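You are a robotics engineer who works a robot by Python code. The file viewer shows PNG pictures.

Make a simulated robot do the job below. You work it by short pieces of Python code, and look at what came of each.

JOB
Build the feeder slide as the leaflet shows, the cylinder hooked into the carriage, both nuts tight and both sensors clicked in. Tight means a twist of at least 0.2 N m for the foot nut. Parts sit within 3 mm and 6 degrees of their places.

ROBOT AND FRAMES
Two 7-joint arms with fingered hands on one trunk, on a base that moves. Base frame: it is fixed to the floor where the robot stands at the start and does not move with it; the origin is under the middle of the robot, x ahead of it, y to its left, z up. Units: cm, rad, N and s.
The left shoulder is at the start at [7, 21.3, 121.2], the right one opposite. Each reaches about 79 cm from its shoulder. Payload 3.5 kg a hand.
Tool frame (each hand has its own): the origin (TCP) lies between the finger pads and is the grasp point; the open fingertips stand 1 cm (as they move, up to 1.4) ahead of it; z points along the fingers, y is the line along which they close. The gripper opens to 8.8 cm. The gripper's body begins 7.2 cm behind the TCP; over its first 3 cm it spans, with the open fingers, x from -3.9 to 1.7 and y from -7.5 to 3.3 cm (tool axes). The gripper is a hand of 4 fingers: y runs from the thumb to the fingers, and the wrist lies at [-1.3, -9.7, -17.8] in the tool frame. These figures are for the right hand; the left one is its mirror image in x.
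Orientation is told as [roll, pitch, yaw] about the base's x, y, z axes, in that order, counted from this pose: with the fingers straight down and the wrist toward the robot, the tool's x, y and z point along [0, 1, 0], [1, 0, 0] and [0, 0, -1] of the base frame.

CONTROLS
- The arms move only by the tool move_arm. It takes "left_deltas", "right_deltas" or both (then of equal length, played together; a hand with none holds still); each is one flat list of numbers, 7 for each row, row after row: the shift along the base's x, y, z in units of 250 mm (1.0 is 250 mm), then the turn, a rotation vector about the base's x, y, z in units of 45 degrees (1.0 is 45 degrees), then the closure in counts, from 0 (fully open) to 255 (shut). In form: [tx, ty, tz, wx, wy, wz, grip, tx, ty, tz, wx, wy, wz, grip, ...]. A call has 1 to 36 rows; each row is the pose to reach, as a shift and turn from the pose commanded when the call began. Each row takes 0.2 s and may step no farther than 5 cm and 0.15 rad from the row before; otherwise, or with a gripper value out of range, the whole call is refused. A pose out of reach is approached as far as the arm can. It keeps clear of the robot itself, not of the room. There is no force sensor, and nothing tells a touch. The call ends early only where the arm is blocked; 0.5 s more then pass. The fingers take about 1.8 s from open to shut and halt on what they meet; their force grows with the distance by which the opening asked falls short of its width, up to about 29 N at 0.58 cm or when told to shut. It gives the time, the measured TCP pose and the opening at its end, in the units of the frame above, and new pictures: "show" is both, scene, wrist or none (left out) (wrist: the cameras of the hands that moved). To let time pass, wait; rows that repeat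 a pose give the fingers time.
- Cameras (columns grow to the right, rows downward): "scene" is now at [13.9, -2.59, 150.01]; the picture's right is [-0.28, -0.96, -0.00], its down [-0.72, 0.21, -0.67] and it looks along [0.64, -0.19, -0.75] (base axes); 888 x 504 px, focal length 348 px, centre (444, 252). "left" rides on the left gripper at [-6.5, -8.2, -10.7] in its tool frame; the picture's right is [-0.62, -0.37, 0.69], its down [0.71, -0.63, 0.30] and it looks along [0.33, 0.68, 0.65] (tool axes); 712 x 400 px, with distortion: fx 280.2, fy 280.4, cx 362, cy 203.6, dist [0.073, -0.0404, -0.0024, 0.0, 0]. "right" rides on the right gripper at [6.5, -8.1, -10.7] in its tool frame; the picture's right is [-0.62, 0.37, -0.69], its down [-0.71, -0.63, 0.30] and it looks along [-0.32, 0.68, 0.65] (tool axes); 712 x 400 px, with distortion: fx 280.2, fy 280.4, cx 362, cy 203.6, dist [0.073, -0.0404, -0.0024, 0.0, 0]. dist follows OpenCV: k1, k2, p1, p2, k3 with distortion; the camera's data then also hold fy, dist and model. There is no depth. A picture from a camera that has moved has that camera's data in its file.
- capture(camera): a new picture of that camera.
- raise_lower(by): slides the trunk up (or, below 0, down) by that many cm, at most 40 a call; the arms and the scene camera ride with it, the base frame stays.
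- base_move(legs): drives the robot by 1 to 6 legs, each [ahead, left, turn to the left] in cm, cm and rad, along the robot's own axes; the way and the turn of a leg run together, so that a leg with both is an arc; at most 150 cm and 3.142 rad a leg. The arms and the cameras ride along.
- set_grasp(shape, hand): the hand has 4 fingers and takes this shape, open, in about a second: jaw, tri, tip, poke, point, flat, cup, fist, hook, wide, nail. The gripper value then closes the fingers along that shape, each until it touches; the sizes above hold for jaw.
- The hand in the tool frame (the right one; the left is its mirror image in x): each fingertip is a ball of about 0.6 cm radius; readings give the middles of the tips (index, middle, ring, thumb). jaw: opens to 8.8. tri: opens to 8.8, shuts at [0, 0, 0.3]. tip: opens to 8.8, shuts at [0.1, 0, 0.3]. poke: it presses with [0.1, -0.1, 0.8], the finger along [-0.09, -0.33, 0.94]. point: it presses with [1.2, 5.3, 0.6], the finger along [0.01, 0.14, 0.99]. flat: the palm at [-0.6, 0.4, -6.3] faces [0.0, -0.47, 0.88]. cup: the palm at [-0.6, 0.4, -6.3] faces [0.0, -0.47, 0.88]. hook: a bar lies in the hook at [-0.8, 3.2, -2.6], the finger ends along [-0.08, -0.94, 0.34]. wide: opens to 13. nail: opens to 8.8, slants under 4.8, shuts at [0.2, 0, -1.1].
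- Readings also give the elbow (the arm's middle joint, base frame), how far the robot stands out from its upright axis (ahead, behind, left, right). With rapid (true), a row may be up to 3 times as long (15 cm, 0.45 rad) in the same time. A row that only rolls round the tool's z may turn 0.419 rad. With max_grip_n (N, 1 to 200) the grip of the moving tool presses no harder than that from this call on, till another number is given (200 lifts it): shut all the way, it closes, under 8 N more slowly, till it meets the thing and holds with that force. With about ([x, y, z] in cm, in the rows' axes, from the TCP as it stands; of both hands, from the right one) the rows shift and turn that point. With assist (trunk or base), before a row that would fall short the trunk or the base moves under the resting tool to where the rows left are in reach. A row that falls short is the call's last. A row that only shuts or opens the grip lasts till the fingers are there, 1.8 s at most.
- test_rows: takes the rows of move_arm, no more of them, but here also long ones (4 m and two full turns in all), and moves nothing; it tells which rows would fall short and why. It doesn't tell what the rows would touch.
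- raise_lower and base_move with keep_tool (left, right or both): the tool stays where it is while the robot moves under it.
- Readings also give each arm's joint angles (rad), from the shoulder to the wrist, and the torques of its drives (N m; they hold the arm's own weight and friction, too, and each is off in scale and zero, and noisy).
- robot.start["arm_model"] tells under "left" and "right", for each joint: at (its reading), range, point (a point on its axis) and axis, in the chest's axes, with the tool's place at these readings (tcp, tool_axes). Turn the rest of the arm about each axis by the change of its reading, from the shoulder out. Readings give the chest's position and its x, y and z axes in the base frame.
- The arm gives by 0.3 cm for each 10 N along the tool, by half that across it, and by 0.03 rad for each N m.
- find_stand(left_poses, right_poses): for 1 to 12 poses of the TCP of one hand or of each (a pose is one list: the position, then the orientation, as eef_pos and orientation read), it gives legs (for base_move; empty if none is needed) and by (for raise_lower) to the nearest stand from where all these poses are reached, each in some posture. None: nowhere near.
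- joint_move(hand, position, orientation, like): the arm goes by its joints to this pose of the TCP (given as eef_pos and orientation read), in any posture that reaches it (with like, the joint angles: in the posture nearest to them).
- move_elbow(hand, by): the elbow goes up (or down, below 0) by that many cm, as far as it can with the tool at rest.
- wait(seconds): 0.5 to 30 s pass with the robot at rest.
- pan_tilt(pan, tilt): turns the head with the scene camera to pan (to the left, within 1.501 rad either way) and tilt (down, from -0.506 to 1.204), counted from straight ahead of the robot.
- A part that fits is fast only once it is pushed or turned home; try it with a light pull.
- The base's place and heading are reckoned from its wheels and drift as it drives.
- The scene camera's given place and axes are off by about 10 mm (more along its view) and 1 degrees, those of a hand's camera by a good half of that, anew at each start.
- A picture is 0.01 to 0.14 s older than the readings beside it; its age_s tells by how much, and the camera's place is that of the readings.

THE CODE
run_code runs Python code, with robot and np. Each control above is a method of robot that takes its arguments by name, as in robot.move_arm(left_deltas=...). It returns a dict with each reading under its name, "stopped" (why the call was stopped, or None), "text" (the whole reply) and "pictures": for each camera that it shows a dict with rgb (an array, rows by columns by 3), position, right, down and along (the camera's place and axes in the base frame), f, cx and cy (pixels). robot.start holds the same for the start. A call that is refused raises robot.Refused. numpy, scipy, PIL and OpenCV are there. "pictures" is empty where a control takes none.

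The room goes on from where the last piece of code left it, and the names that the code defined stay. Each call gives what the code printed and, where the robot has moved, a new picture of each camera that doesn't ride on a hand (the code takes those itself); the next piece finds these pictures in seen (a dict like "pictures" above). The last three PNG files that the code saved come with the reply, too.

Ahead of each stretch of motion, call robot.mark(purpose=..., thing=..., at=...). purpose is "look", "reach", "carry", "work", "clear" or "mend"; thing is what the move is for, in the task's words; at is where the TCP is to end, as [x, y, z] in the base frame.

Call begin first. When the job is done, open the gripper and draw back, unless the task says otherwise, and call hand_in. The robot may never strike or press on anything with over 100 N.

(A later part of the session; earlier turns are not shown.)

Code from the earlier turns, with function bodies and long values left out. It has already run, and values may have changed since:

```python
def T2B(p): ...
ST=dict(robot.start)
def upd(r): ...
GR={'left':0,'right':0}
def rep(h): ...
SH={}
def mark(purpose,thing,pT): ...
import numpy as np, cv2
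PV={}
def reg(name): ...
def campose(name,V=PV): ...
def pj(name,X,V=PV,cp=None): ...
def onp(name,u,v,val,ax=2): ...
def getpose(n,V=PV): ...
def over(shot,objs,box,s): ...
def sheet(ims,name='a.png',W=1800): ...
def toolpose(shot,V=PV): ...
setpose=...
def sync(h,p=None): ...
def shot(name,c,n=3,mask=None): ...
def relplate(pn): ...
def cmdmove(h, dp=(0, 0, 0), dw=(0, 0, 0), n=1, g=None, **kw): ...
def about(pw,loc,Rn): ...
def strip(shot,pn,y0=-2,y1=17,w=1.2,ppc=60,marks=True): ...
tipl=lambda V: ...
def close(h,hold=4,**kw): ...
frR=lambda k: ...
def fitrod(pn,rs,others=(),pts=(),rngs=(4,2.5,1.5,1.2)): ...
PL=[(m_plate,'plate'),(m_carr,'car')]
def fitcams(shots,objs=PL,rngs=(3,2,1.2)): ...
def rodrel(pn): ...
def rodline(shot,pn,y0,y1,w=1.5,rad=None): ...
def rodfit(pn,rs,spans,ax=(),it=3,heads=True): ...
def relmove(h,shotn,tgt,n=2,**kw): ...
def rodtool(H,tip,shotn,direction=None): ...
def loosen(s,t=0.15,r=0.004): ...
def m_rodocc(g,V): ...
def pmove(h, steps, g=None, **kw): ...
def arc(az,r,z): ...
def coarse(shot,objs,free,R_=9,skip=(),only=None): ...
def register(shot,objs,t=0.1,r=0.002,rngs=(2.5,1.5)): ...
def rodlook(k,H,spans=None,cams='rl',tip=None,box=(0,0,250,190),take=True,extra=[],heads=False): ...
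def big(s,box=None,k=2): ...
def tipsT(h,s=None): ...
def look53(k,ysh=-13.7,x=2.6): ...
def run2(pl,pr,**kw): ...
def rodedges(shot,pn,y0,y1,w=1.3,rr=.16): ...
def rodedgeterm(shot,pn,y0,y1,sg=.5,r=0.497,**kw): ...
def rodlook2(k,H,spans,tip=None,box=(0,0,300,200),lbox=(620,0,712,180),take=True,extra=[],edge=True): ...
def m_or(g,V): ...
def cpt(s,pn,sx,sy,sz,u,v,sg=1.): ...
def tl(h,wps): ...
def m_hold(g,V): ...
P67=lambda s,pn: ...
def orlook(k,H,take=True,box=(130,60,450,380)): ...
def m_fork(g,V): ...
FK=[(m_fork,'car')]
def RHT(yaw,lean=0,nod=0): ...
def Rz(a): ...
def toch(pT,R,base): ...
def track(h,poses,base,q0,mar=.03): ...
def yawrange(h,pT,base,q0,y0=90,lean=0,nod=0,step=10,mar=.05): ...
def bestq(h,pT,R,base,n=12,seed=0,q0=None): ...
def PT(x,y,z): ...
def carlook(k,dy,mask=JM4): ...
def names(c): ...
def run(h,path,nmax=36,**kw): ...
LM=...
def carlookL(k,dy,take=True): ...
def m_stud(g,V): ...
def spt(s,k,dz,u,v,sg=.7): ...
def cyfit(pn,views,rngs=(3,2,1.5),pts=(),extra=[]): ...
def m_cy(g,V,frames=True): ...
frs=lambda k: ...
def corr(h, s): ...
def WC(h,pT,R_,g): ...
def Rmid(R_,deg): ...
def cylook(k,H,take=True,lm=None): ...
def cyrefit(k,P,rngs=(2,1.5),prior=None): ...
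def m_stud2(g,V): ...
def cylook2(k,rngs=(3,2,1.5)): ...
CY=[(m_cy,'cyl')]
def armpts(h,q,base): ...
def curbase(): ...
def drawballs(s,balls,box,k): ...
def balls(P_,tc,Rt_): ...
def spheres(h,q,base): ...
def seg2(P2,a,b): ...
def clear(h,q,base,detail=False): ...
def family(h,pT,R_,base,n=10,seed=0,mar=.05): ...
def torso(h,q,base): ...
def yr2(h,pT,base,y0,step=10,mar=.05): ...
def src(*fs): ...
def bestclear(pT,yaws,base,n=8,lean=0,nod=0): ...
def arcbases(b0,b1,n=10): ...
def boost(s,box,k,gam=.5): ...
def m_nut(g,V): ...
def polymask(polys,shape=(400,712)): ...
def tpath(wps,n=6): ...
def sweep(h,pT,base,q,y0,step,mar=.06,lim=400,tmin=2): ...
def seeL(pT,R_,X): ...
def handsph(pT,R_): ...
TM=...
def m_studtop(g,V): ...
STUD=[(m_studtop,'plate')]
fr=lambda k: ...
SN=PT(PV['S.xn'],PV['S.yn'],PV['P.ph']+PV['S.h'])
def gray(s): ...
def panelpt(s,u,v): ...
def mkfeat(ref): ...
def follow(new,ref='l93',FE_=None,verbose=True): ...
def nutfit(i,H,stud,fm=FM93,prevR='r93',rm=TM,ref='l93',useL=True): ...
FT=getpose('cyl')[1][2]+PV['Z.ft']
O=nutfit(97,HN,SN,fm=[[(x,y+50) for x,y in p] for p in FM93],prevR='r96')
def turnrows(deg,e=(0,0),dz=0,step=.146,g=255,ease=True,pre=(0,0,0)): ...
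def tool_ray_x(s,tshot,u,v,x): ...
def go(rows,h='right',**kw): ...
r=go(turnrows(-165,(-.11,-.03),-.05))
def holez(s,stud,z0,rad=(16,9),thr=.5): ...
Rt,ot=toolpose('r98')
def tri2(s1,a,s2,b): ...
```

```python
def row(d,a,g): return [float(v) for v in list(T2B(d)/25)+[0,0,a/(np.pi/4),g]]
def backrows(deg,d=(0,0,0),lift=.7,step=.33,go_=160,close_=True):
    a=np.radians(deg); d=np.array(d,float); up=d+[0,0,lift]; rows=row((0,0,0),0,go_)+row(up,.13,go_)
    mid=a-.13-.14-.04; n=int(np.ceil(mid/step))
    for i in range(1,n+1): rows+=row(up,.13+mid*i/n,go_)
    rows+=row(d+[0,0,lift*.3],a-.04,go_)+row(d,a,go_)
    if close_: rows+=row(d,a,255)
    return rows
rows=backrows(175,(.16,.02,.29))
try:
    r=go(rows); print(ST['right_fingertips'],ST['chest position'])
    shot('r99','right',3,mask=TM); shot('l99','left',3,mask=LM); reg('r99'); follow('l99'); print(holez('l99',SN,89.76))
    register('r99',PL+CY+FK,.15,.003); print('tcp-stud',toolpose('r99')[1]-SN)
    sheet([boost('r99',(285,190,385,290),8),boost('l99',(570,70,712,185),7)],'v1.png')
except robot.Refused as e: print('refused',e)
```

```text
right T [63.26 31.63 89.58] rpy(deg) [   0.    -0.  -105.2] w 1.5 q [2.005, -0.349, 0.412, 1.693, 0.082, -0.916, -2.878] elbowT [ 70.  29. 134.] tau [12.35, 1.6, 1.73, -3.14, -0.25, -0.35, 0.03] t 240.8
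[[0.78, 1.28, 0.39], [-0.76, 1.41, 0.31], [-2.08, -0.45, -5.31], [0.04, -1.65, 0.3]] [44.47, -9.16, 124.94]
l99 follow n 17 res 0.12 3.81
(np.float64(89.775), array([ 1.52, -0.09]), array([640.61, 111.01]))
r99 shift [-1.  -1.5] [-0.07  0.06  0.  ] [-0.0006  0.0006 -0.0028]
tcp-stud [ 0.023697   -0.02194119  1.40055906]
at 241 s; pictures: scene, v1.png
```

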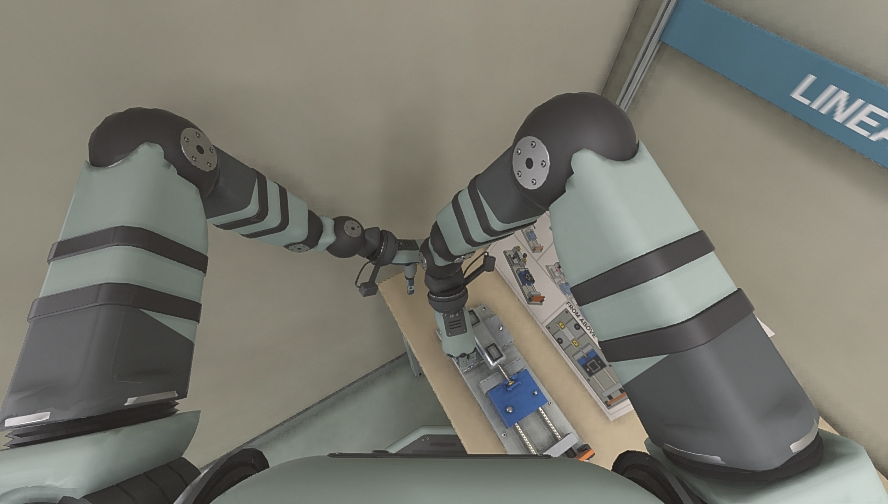

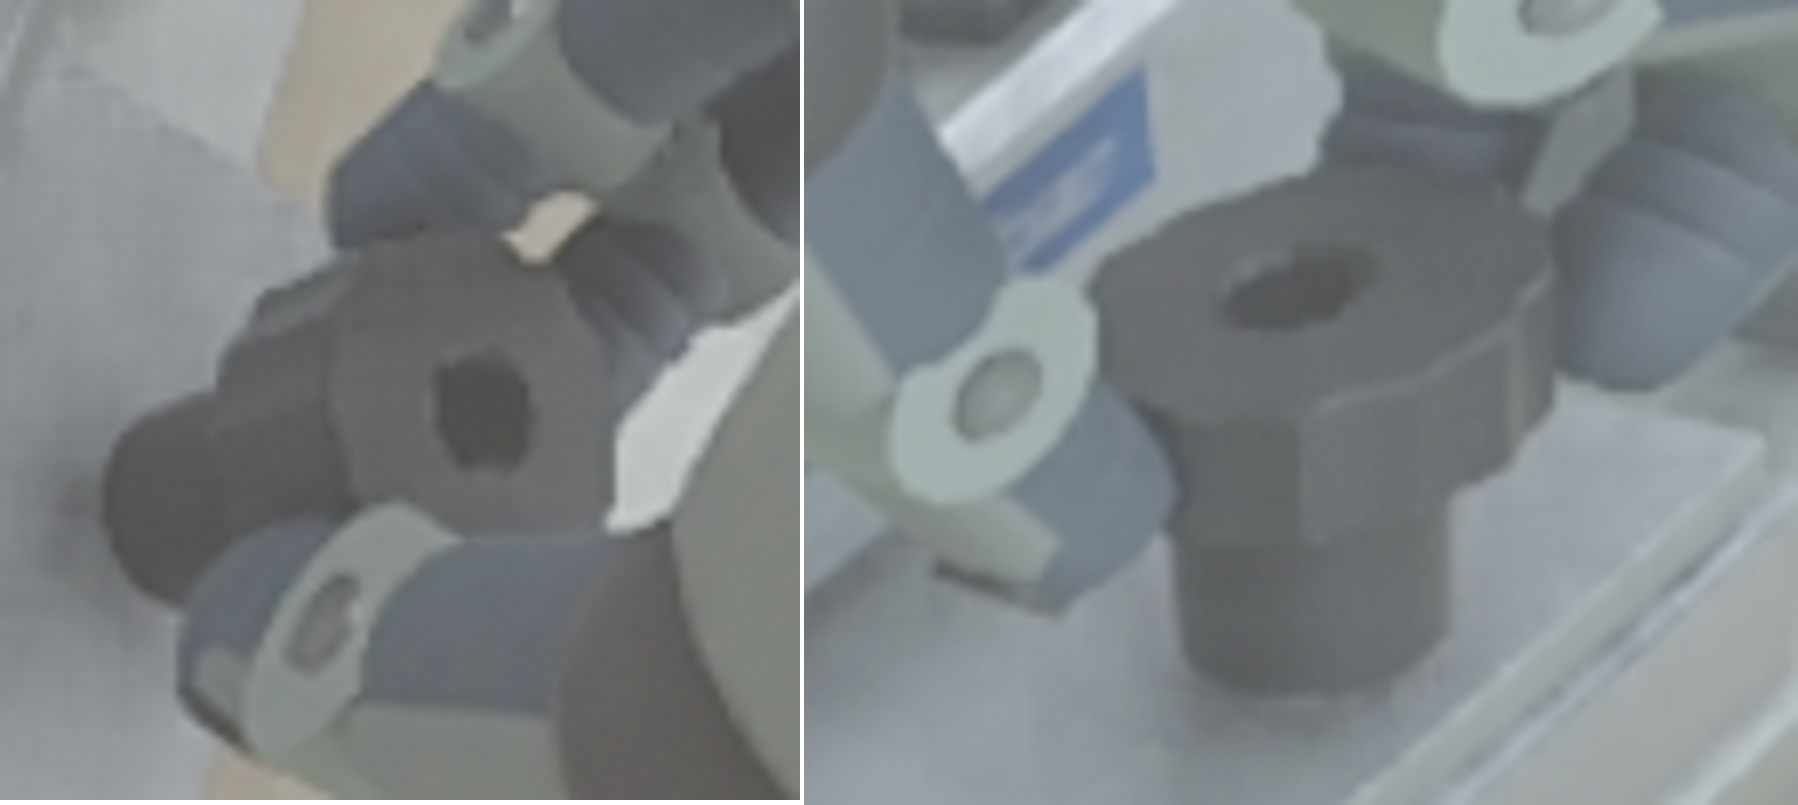

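```python
def cycle(i,deg=180,d=(0,0,-.06),step=.24,z0=89.7,stud=None,back=None,**kw):
    stud=SN if stud is None else stud
    r=go(turnrows(-deg,step=step),**kw)
    if r['stopped']: return
    shot(f'r{i}a','right',2,mask=TM); shot(f'l{i}a','left',3,mask=LM); follow(f'l{i}a',verbose=False); print('  end of stroke',holez(f'l{i}a',stud,z0),ST['right_fingertips'])
    r=go(backrows(deg if back is None else back,d))
    shot(f'r{i}','right',3,mask=TM); shot(f'l{i}','left',3,mask=LM); reg(f'r{i}'); follow(f'l{i}',verbose=False); print('  top',holez(f'l{i}',stud,z0),ST['right_fingertips'])
    register(f'r{i}',PL+CY+FK,.15,.003); print('  tcp-stud',(toolpose(f'r{i}')[1]-stud).round(2),'z',toolpose(f'r{i}')[1][2].round(2))
cycle(100)
sheet([boost('r99',(285,190,385,290),6),boost('r100a',(285,190,385,290),6),boost('r100',(285,190,385,290),6),boost('l100a',(570,70,712,185),6),boost('l100',(570,70,712,185),6)],'v1.png')
```

```text
right T [63.05 31.66 89.4 ] rpy(deg) [ 0.5  0.2 74.8] w 1.5 q [1.782, -0.26, 0.801, 2.356, 1.311, 0.881, 0.876] elbowT [ 72.  30. 129.] tau [8.44, 0.42, 2.66, 2.41, 0.4, 0.18, 0.02] t 244.5
  end of stroke (np.float64(89.72), array([ 1.58, -0.12]), array([639.75, 111.95])) [[0.78, 1.28, 0.39], [-0.82, 1.24, 0.32], [-2.15, -0.37, -5.51], [0.04, -1.65, 0.3]]
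right T [63.1  31.73 89.39] rpy(deg) [   0.2   -0.3 -105.2] w 2.06 q [1.991, -0.339, 0.433, 1.684, 0.126, -0.922, -2.899] elbowT [ 70.  29. 134.] tau [12.42, 1.47, 1.44, -1.73, -0.11, -0.51, 0.04] t 250.4
  top (np.float64(89.74), array([ 1.67, -0.09]), array([640.99, 111.23])) [[0.73, 1.52, 0.31], [-0.84, 1.41, 0.34], [-2.08, -0.52, -4.99], [0.03, -1.74, 0.14]]
r100 shift [-0.5  0.5] [-0.    0.    0.03] [-0.0012  0.0007 -0.0021]
  tcp-stud [-0.07  0.01  1.24] z 89.29
at 250 s; pictures: scene, v1.png
```

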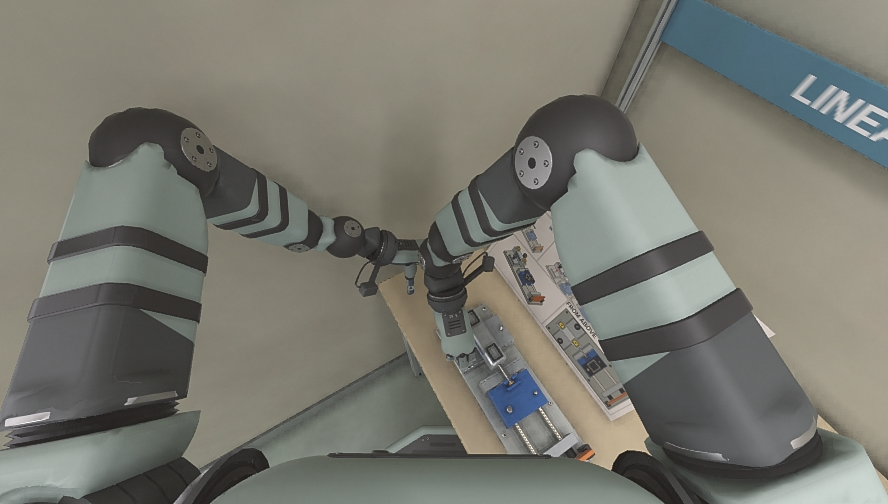

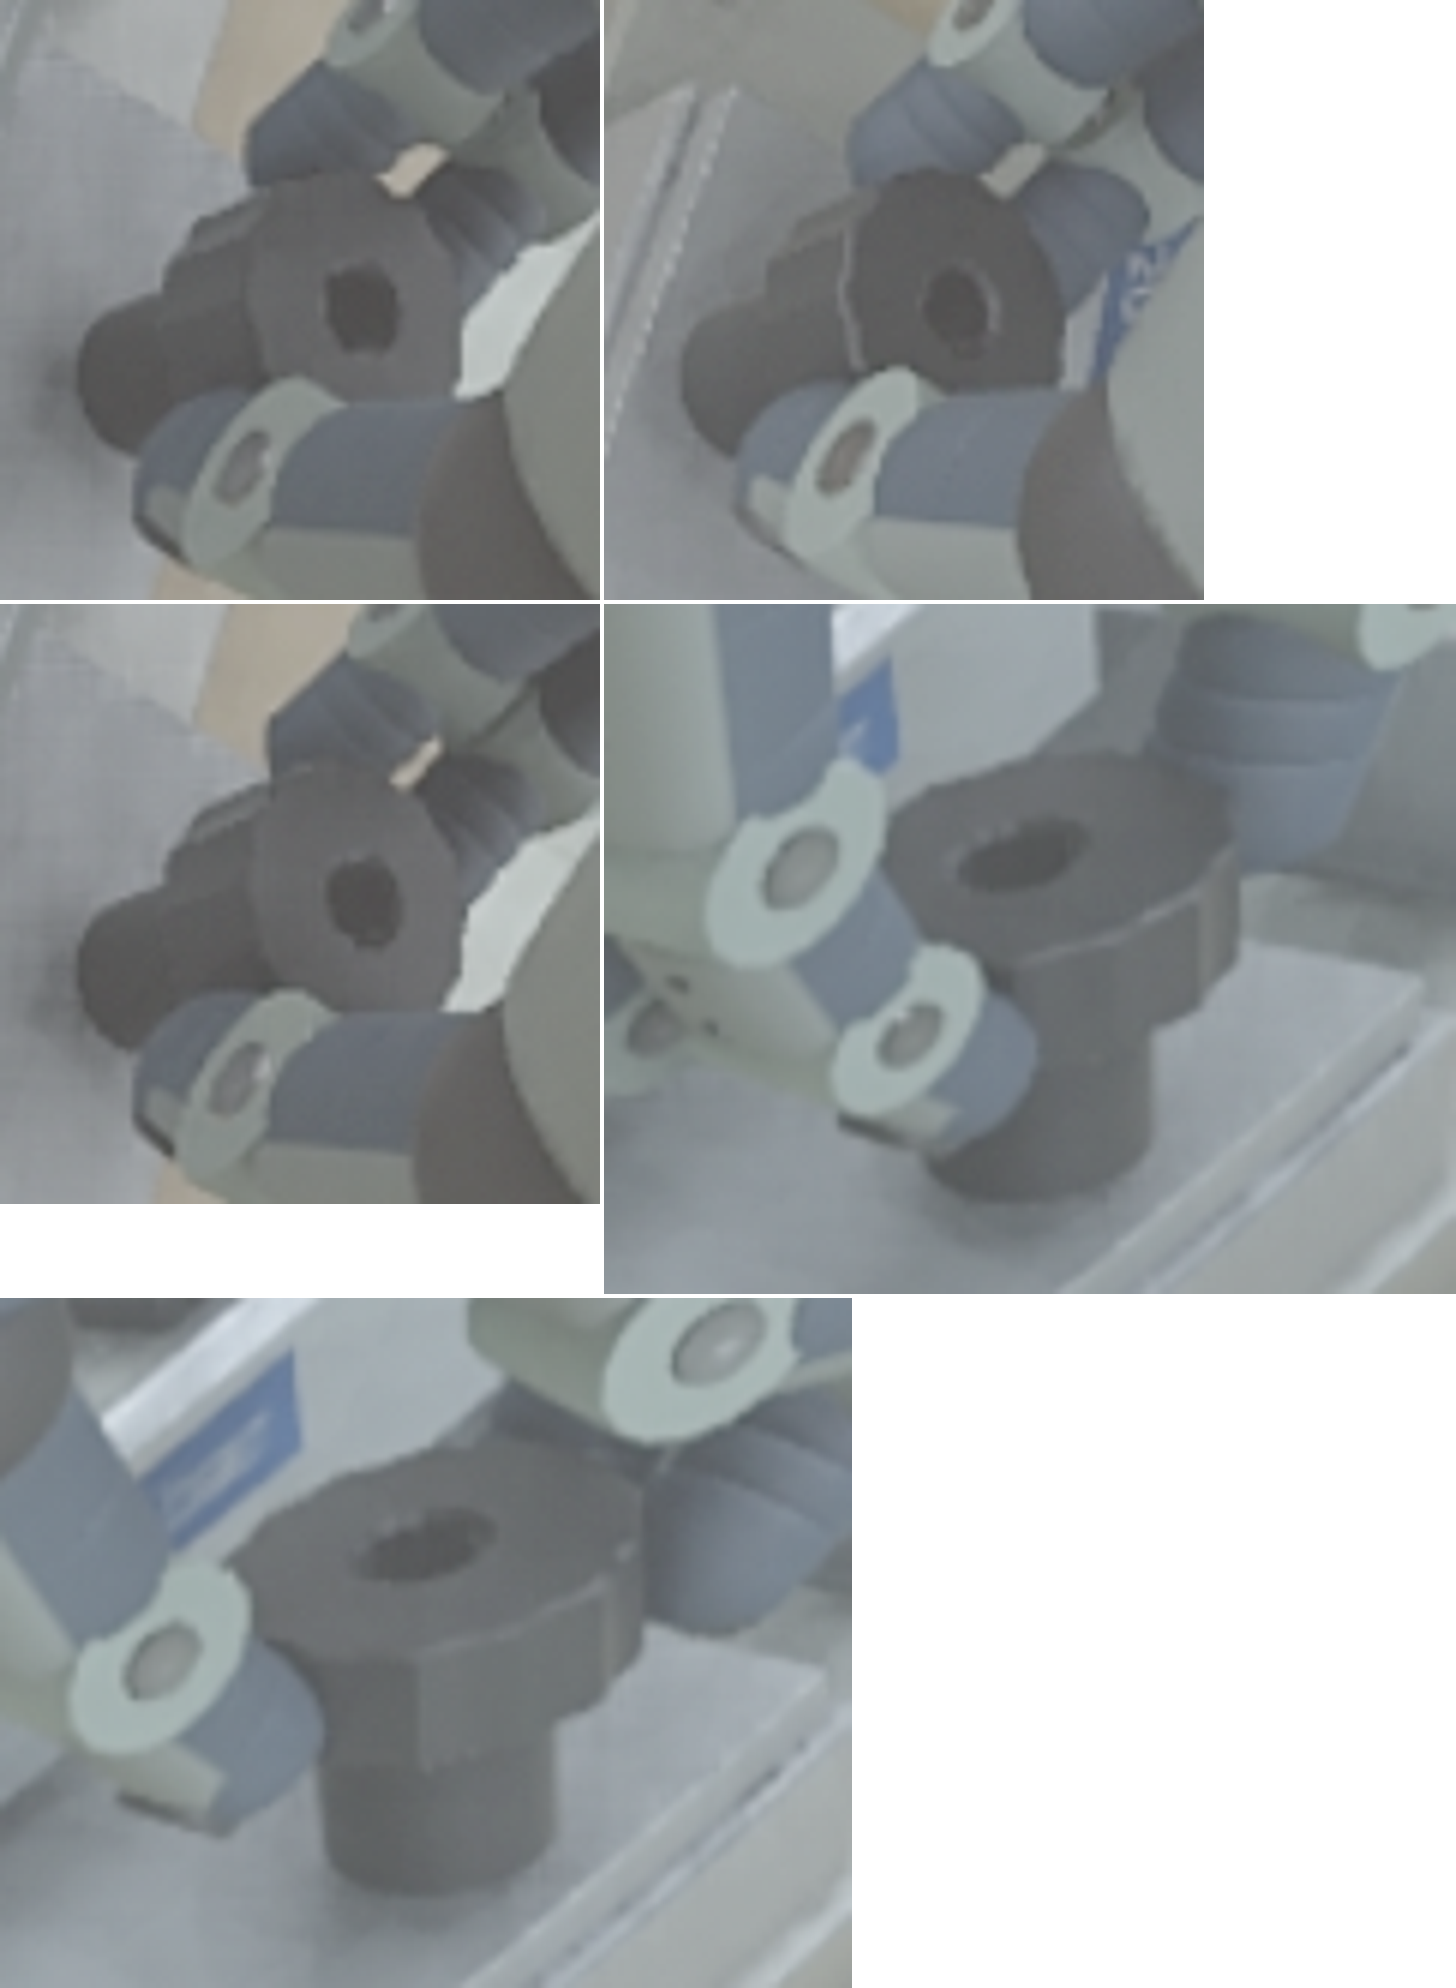

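```python
cycle(101,d=(.06,0,0),z0=89.7,step=.27)
cycle(102,d=(0,0,0),z0=89.65,step=.27)
cycle(103,d=(0,0,-.03),z0=89.6,step=.27)
sheet([boost('r102',(285,190,385,290),6),boost('r103a',(285,190,385,290),6),boost('r103',(285,190,385,290),6),boost('l103a',(570,70,712,185),6),boost('l103',(570,70,712,185),6)],'v1.png')
```

```text
right T [63.03 31.61 89.53] rpy(deg) [ 0.6 -0.1 74.8] w 1.85 q [1.773, -0.264, 0.799, 2.354, 1.321, 0.887, 0.888] elbowT [ 72.  30. 129.] tau [9.96, 0.0, 3.38, 1.68, 0.31, 0.88, 0.21] t 253.8
  end of stroke (np.float64(89.665), array([ 1.78, -0.13]), array([642.07, 112.83])) [[0.83, 1.39, 0.31], [-0.84, 1.41, 0.34], [-2.11, -0.37, -5.66], [-0.1, -1.61, 0.21]]
right T [63.26 31.69 89.49] rpy(deg) [  -0.1   -0.2 -105.1] w 1.79 q [2.007, -0.351, 0.41, 1.691, 0.075, -0.922, -2.876] elbowT [ 69.  30. 134.] tau [13.2, 1.79, 1.19, -2.93, -0.05, -0.08, 0.03] t 259.7
  top (np.float64(89.675), array([ 1.42, -0.08]), array([640.16, 112.8 ])) [[0.8, 1.29, 0.33], [-0.62, 1.35, 0.36], [-2.12, -0.61, -5.0], [0.02, -1.71, 0.18]]
r101 shift [-2.5 -1.5] [-0.12  0.05  0.05] [-0.0003 -0.     -0.0036]
  tcp-stud [-0.02  0.02  1.35] z 89.4
right T [63.12 31.73 89.42] rpy(deg) [ 0.1 -0.1 74.8] w 1.65 q [1.766, -0.265, 0.796, 2.347, 1.328, 0.887, 0.887] elbowT [ 72.  31. 129.] tau [9.62, 0.04, 2.59, 2.38, 0.42, 0.03, 0.04] t 263.3
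  end of stroke (np.float64(89.62), array([ 1.36, -0.07]), array([640.58, 113.37])) [[0.69, 1.3, 0.29], [-0.62, 1.35, 0.36], [-2.14, -0.44, -5.49], [0.02, -1.71, 0.18]]
right T [63.28 31.77 89.45] rpy(deg) [   0.1    0.  -105.3] w 1.65 q [2.007, -0.351, 0.41, 1.695, 0.075, -0.916, -2.873] elbowT [ 70.  29. 134.] tau [12.87, 2.38, 1.05, -2.11, 0.06, -0.19, 0.1] t 269.2
  top (np.float64(89.64), array([ 1.61, -0.07]), array([640.71, 113.2 ])) [[0.85, 1.23, 0.34], [-0.7, 1.43, 0.28], [-2.12, -0.6, -5.03], [0.02, -1.71, 0.18]]
r102 shift [-4.  -0.5] [-0.15 -0.03  0.1 ] [-0.0006  0.0012 -0.0029]
  tcp-stud [-0.03  0.02  1.36] z 89.41
right T [63.07 31.69 89.5 ] rpy(deg) [-0.  -0.2 74.8] w 1.61 q [1.782, -0.279, 0.796, 2.356, 1.325, 0.876, 0.904] elbowT [ 72.  30. 128.] tau [8.18, -0.01, 2.23, 3.44, 0.28, 0.0, 0.08] t 273.4
  end of stroke (np.float64(89.575), array([ 1.52, -0.11]), array([640.99, 114.11])) [[0.85, 1.23, 0.34], [-0.81, 1.21, 0.28], [-2.13, -0.39, -5.45], [0.06, -1.59, 0.16]]
right T [63.14 31.67 89.38] rpy(deg) [   0.    -0.1 -105.5] w 1.73 q [2.0, -0.349, 0.41, 1.689, 0.08, -0.916, -2.875] elbowT [ 70.  30. 134.] tau [13.15, 2.77, 0.7, -3.44, 0.19, -0.12, 0.08] t 279.8
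  top (np.float64(89.59), array([ 1.83, -0.11]), array([640.08, 114.47])) [[0.71, 1.27, 0.21], [-0.67, 1.36, 0.48], [-2.09, -0.63, -5.22], [-0.02, -1.79, 0.19]]
r103 shift [-2.   1.5] [-0.04 -0.04  0.08] [-0.0019  0.001  -0.0021]
  tcp-stud [-0.06 -0.08  1.28] z 89.33
at 280 s; pictures: scene, v1.png
```

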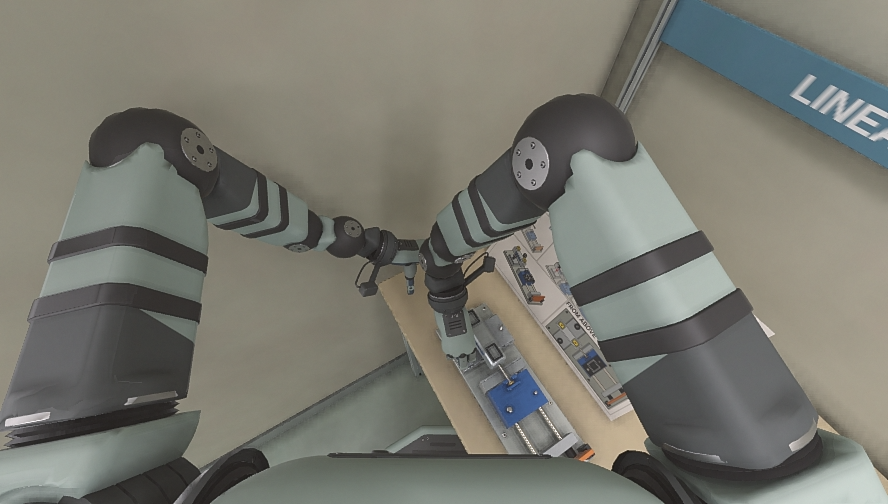

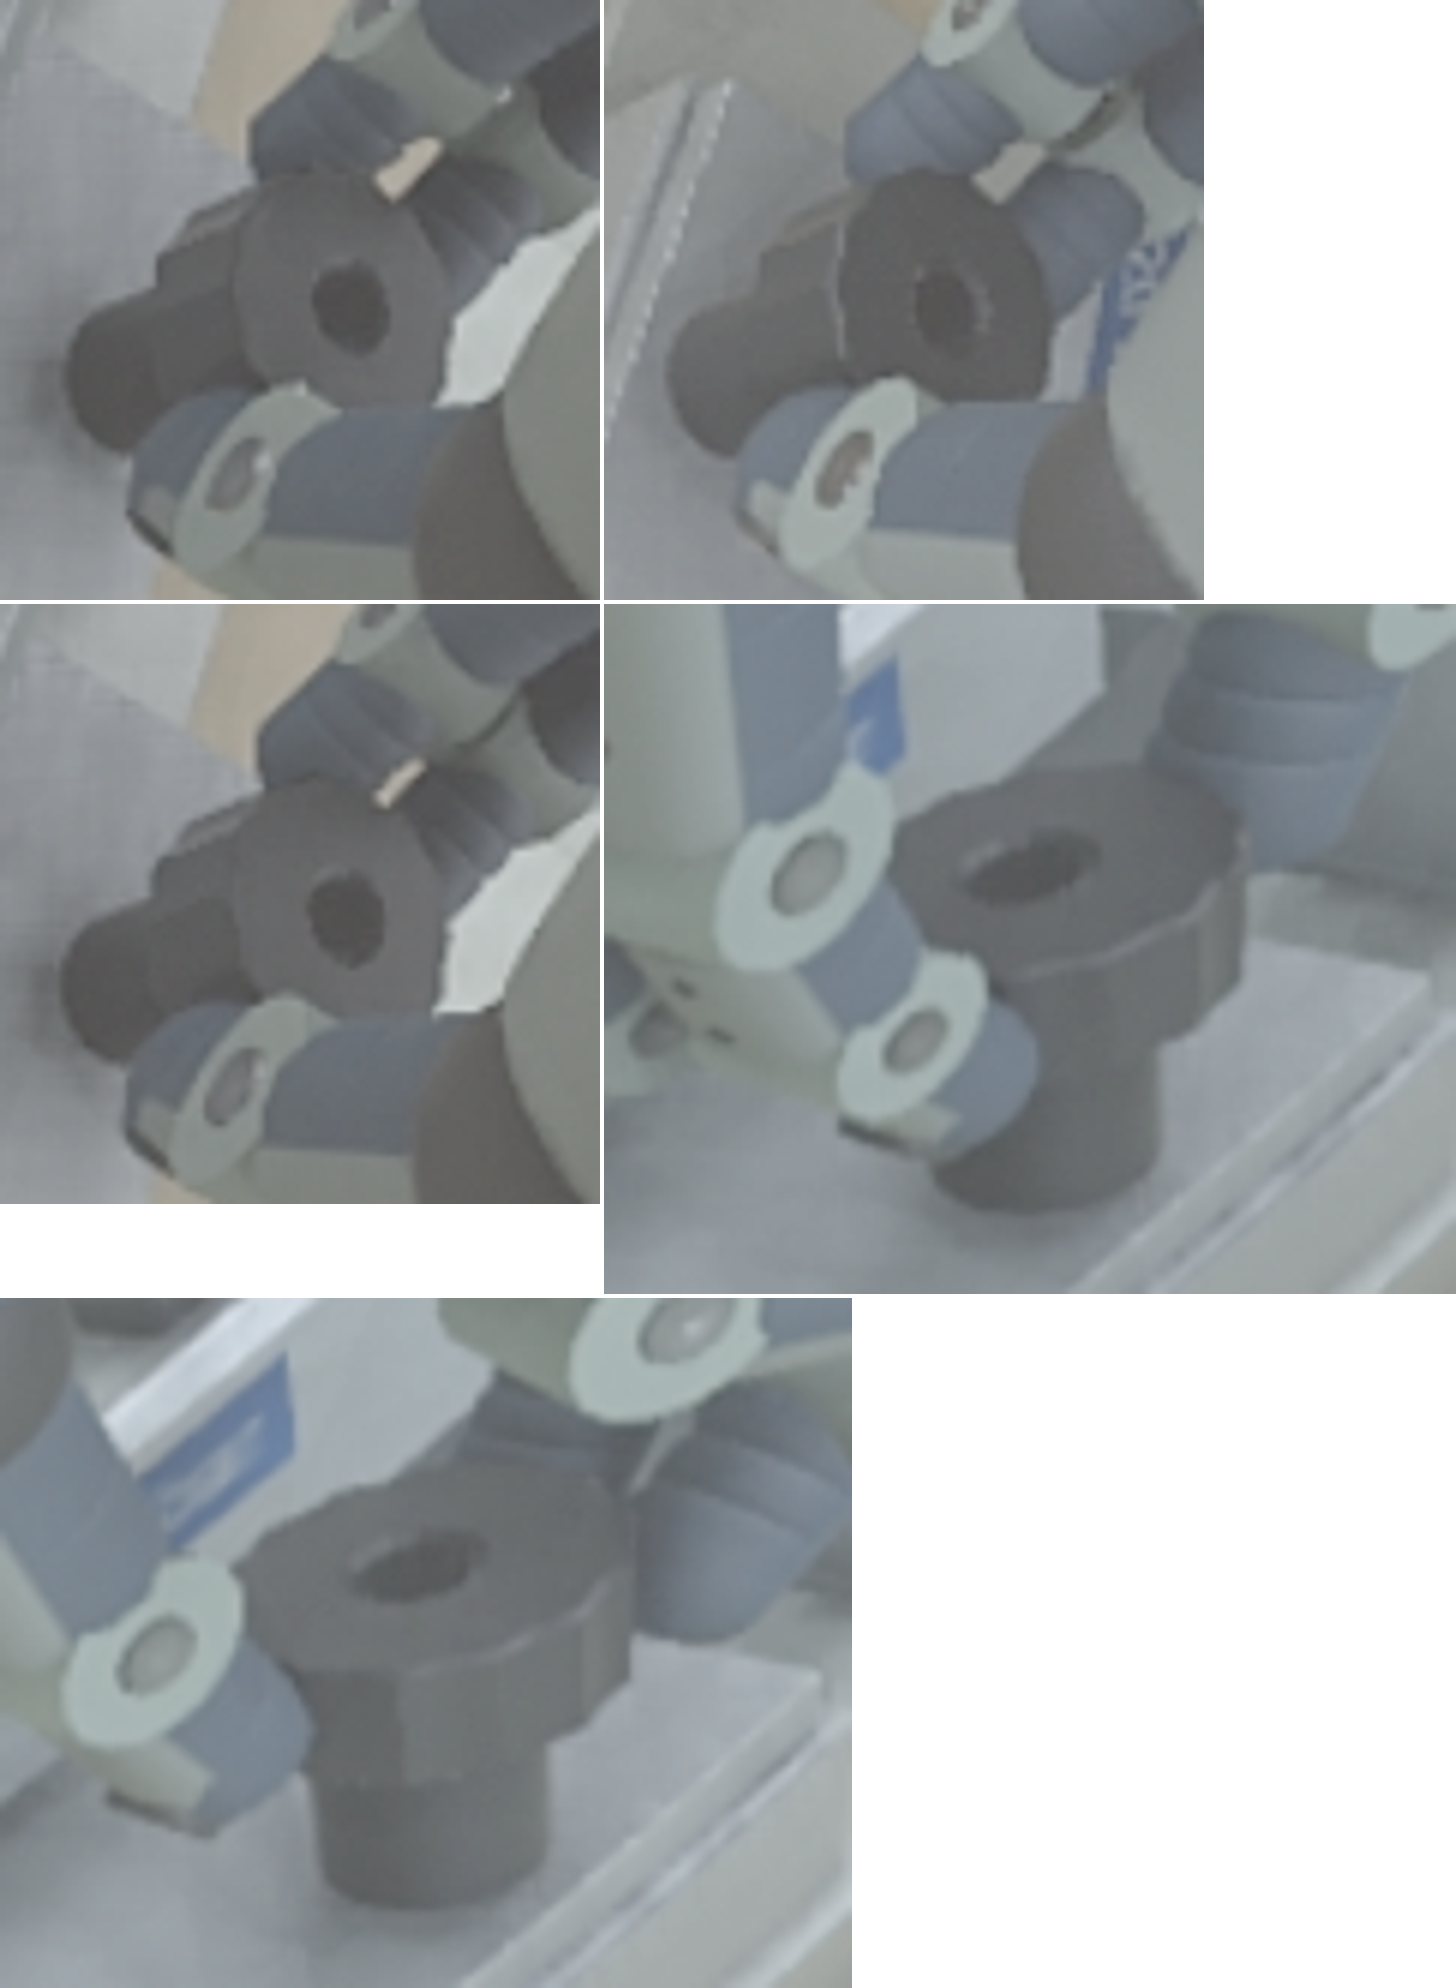

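```python
cycle(104,d=(.05,.04,-.04),z0=89.55,step=.27)
cycle(105,d=(0,0,-.05),z0=89.5,step=.27)
cycle(106,d=(0,0,-.05),z0=89.45,step=.27)
sheet([boost('r105',(285,190,385,290),6),boost('r106a',(285,190,385,290),6),boost('r106',(285,190,385,290),6),boost('l106a',(570,70,712,185),6),boost('l106',(570,70,712,185),6)],'v1.png')
```

```text
right T [63.01 31.8  89.23] rpy(deg) [-0.   0.3 74.9] w 1.73 q [1.773, -0.253, 0.805, 2.349, 1.318, 0.874, 0.862] elbowT [ 72.  30. 129.] tau [10.18, 0.27, 2.44, 2.62, 0.61, 0.14, 0.1] t 283.4
  end of stroke (np.float64(89.515), array([ 1.35, -0.12]), array([641.12, 114.96])) [[0.86, 1.32, 0.27], [-0.66, 1.21, 0.35], [-2.14, -0.37, -5.54], [0.05, -1.69, 0.15]]
right T [63.27 31.77 89.15] rpy(deg) [   0.1    0.2 -105.4] w 1.93 q [2.004, -0.353, 0.407, 1.691, 0.075, -0.913, -2.875] elbowT [ 70.  30. 134.] tau [11.74, 1.8, 1.04, -1.89, -0.01, -0.57, 0.05] t 289.1
  top (np.float64(89.545), array([ 1.88, -0.08]), array([640.78, 115.15])) [[0.7, 1.56, 0.26], [-0.66, 1.5, 0.26], [-2.12, -0.56, -4.92], [0.02, -1.64, 0.24]]
r104 shift [-4.   2.5] [-0.06 -0.03  0.29] [-0.0037  0.0007 -0.0015]
  tcp-stud [0.05 0.02 1.25] z 89.3
right T [63.09 31.63 89.45] rpy(deg) [ 0.2  0.1 74.8] w 1.75 q [1.765, -0.248, 0.805, 2.347, 1.319, 0.883, 0.86] elbowT [ 72.  30. 129.] tau [11.46, 1.59, 1.69, 0.6, 1.12, 0.34, 0.03] t 292.5
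  end of stroke (np.float64(89.485), array([ 1.7 , -0.15]), array([639.44, 116.41])) [[0.81, 1.4, 0.33], [-0.78, 1.39, 0.29], [-2.07, -0.4, -5.55], [-0.09, -1.46, 0.3]]
right T [63.37 31.76 89.31] rpy(deg) [   0.    -0.2 -105.4] w 1.83 q [1.998, -0.347, 0.408, 1.684, 0.084, -0.92, -2.88] elbowT [ 70.  30. 134.] tau [13.04, 1.87, 1.27, -1.93, -0.01, -0.38, 0.09] t 298.4
  top (np.float64(89.5), array([ 2.22, -0.17]), array([641.48, 115.29])) [[0.81, 1.4, 0.33], [-0.84, 1.42, 0.32], [-2.12, -0.64, -5.1], [-0.02, -1.51, 0.16]]
r105 shift [-2.5 -1.5] [-0.1   0.05  0.08] [-0.0005  0.0001 -0.0031]
  tcp-stud [0.11 0.1  1.2 ] z 89.25
right T [62.93 31.55 89.29] rpy(deg) [ 0.   0.3 75. ] w 1.81 q [1.766, -0.26, 0.796, 2.346, 1.316, 0.885, 0.867] elbowT [ 72.  30. 128.] tau [10.5, 0.96, 1.82, 1.11, 0.77, 0.36, 0.1] t 301.8
  end of stroke (np.float64(89.44), array([ 1.87, -0.15]), array([639.88, 116.65])) [[0.71, 1.38, 0.29], [-0.83, 1.42, 0.29], [-2.07, -0.42, -5.45], [-0.02, -1.51, 0.16]]
right T [63.08 31.83 89.23] rpy(deg) [   0.3    0.1 -105.2] w 1.88 q [2.002, -0.354, 0.41, 1.688, 0.08, -0.918, -2.875] elbowT [ 69.  30. 134.] tau [12.84, 2.01, 1.34, -2.38, 0.03, -0.23, 0.08] t 307.6
  top (np.float64(89.46), array([ 2.1, -0.1]), array([641.37, 116.29])) [[0.84, 1.45, 0.32], [-0.72, 1.34, 0.27], [-2.08, -0.57, -5.04], [-0.07, -1.64, 0.23]]
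r106 shift [-0.5  3. ] [ 0.07 -0.06  0.07] [-0.0027  0.0004 -0.0031]
  tcp-stud [-0.01  0.05  1.12] z 89.17
at 308 s; pictures: scene, v1.png
```

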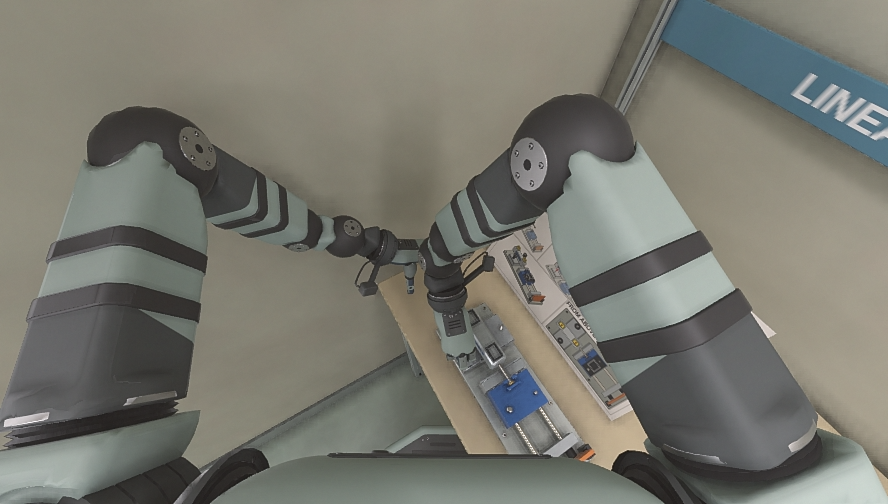

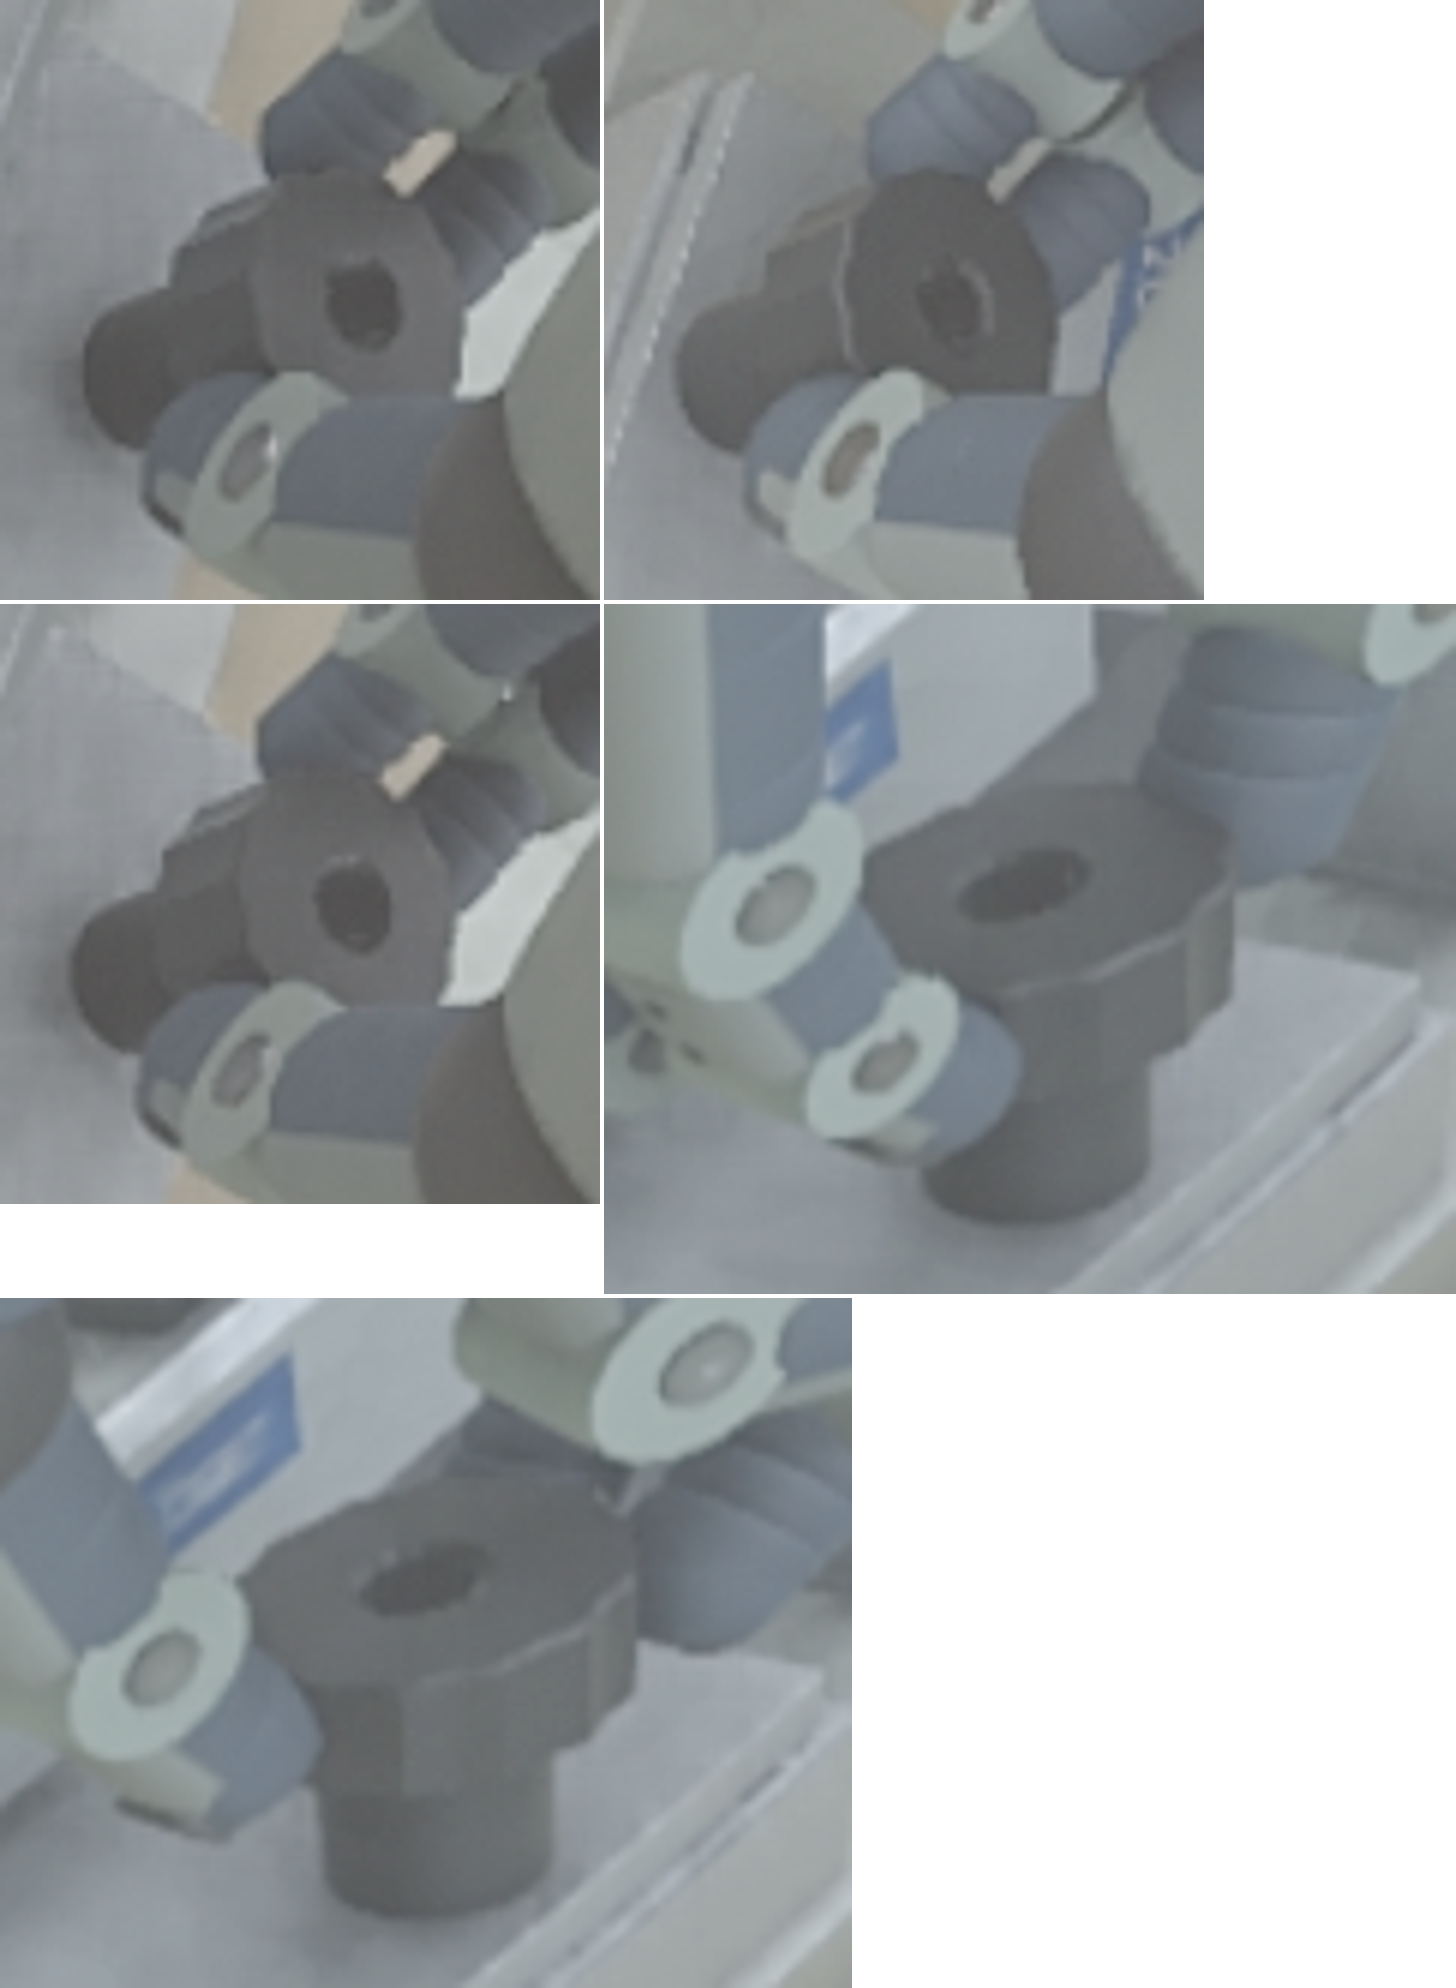

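```python
def stroke(i,deg=180,z0=89.4,step=.27,stud=None,**kw):
    stud=SN if stud is None else stud
    r=go(turnrows(-deg,step=step),**kw)
    shot(f'r{i}a','right',3,mask=TM); shot(f'l{i}a','left',4,mask=LM); follow(f'l{i}a',verbose=False); z=holez(f'l{i}a',stud,z0); print('  end of stroke',z,ST['right_fingertips']); return z[0]
def wind(i,deg=180,d=(0,0,-.03),z0=89.4,stud=None,**kw):
    stud=SN if stud is None else stud
    r=go(backrows(deg,d),**kw)
    shot(f'r{i}','right',3,mask=TM); shot(f'l{i}','left',4,mask=LM); reg(f'r{i}'); follow(f'l{i}',verbose=False); z=holez(f'l{i}',stud,z0); print('  top',z,ST['right_fingertips'])
    register(f'r{i}',PL+CY+FK,.15,.003); print('  tcp-stud',(toolpose(f'r{i}')[1]-stud).round(2),'z',toolpose(f'r{i}')[1][2].round(2)); return z[0]
z=stroke(107)
if z<89.41:
    wind(107); z=stroke(108,z0=89.35)
names=[n for n in ('106','107a','107','108a') if 'r'+n in SH]
sheet([boost('r'+n,(285,190,385,290),4) for n in names]+[boost('l'+n,(570,70,712,185),6) for n in names[-2:]],'v1.png')
```

```text
right T [62.59 31.93 89.44] rpy(deg) [ 1.1 -0.1 74.8] w 1.59 q [1.768, -0.257, 0.801, 2.349, 1.312, 0.895, 0.878] elbowT [ 72.  31. 128.] tau [10.76, 1.97, -1.29, 3.0, 2.04, -1.87, -0.29] t 311.1
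  end of stroke (np.float64(89.455), array([ 2.03, -0.17]), array([638.34, 116.  ])) [[0.7, 0.93, 0.27], [-0.69, 1.6, 0.23], [-2.12, -0.19, -5.49], [0.44, -1.26, 0.19]]
at 311 s; pictures: scene, v1.png
```

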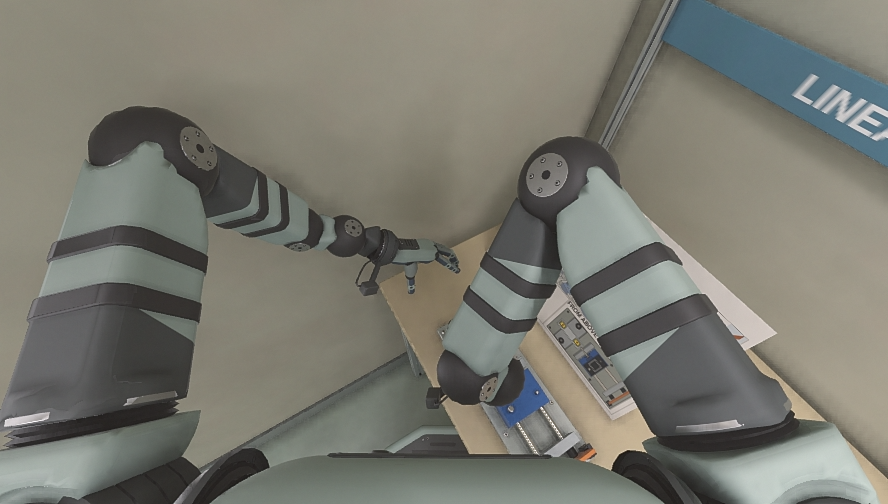

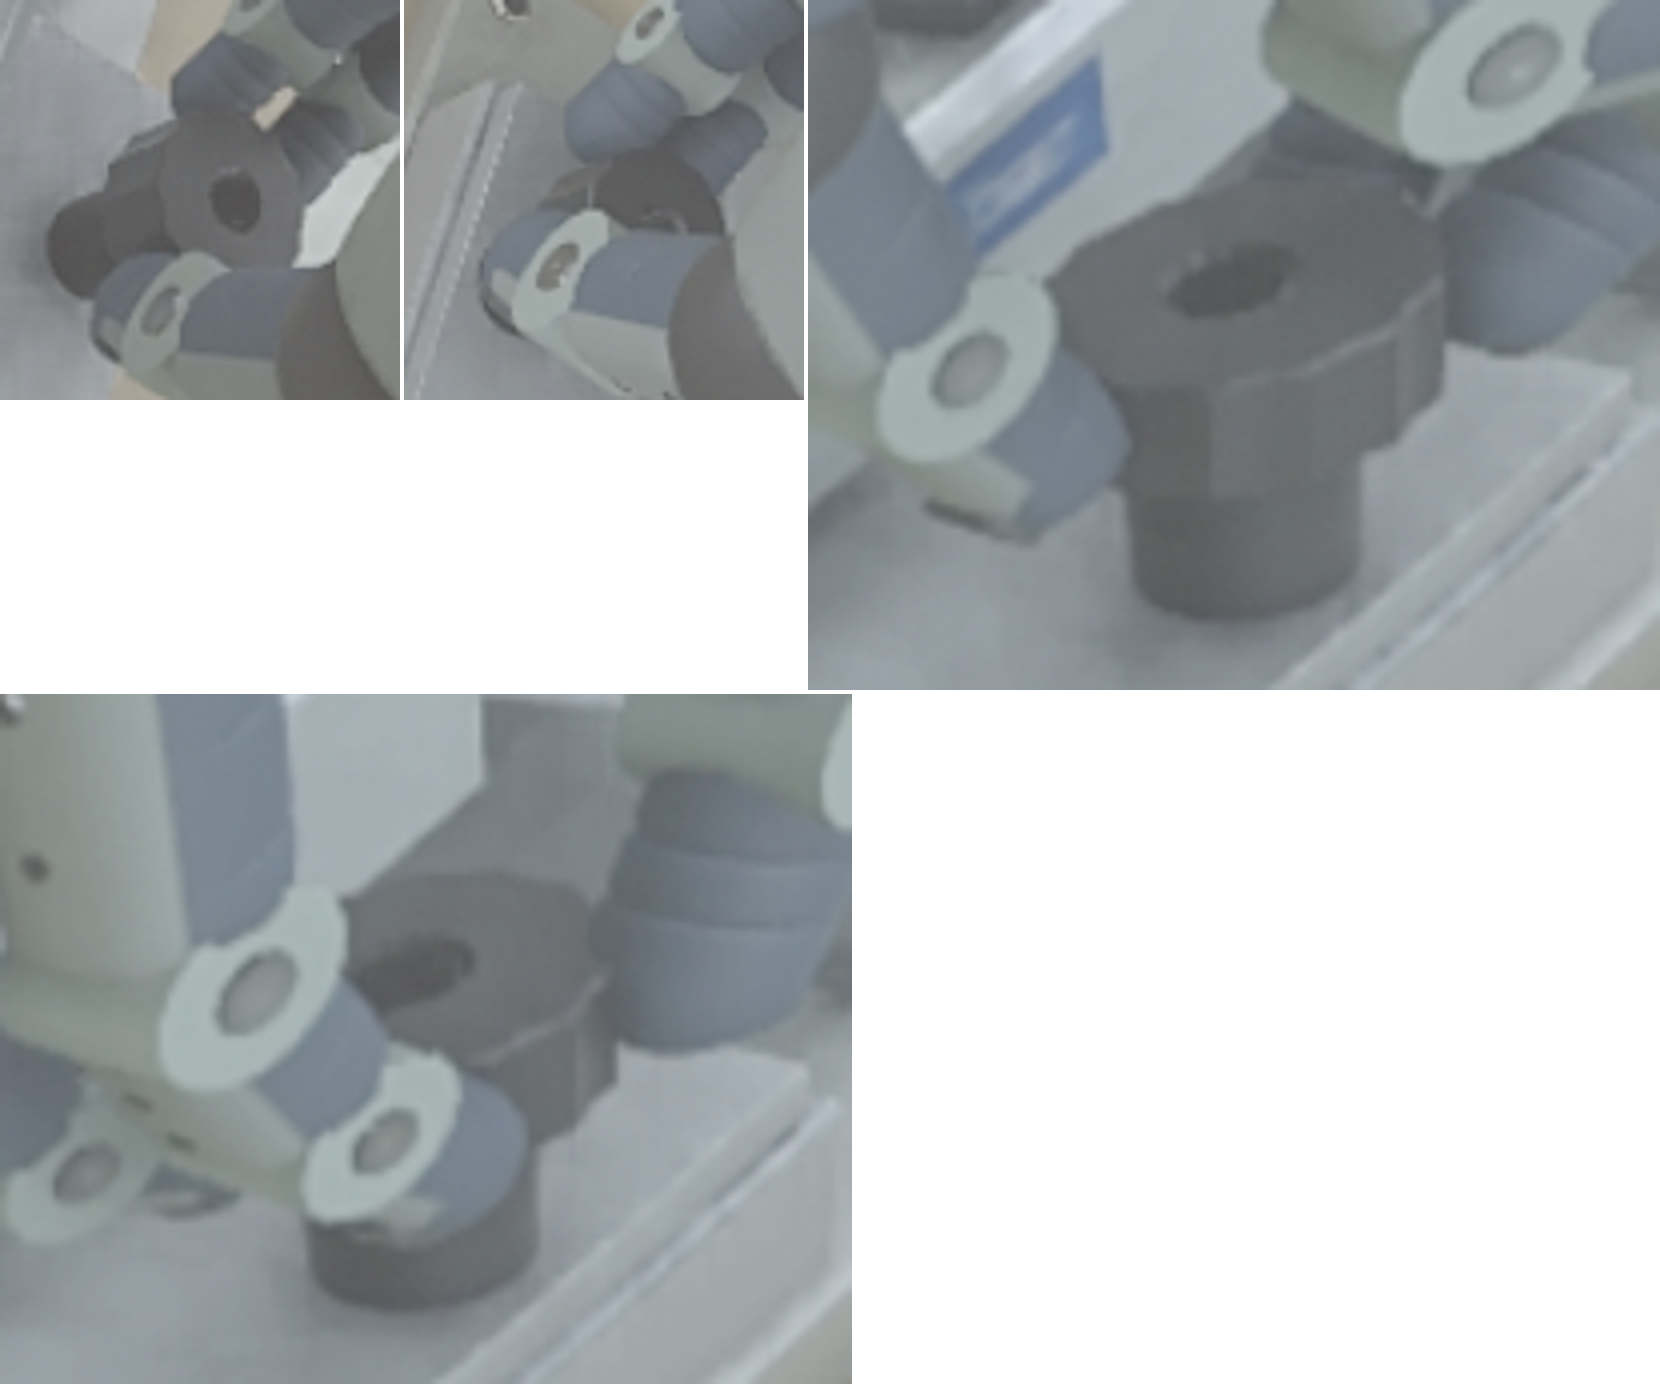

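```python
setpose('seat',np.eye(3),np.r_[SN[:2],FT],(.3,.3,.3,1e-4,1e-4,1e-4)); SE=[(m_nut,'seat')]
sheet([over('l107a',SE,(600,95,690,190),9),over('l106',SE,(600,95,690,190),9),over('l93',CY+STUD,(600,125,690,190),9),over('r106',SE+CY,(280,205,380,290),8)],'v1.png')
```

```text
at 311 s; pictures: v1.png
```

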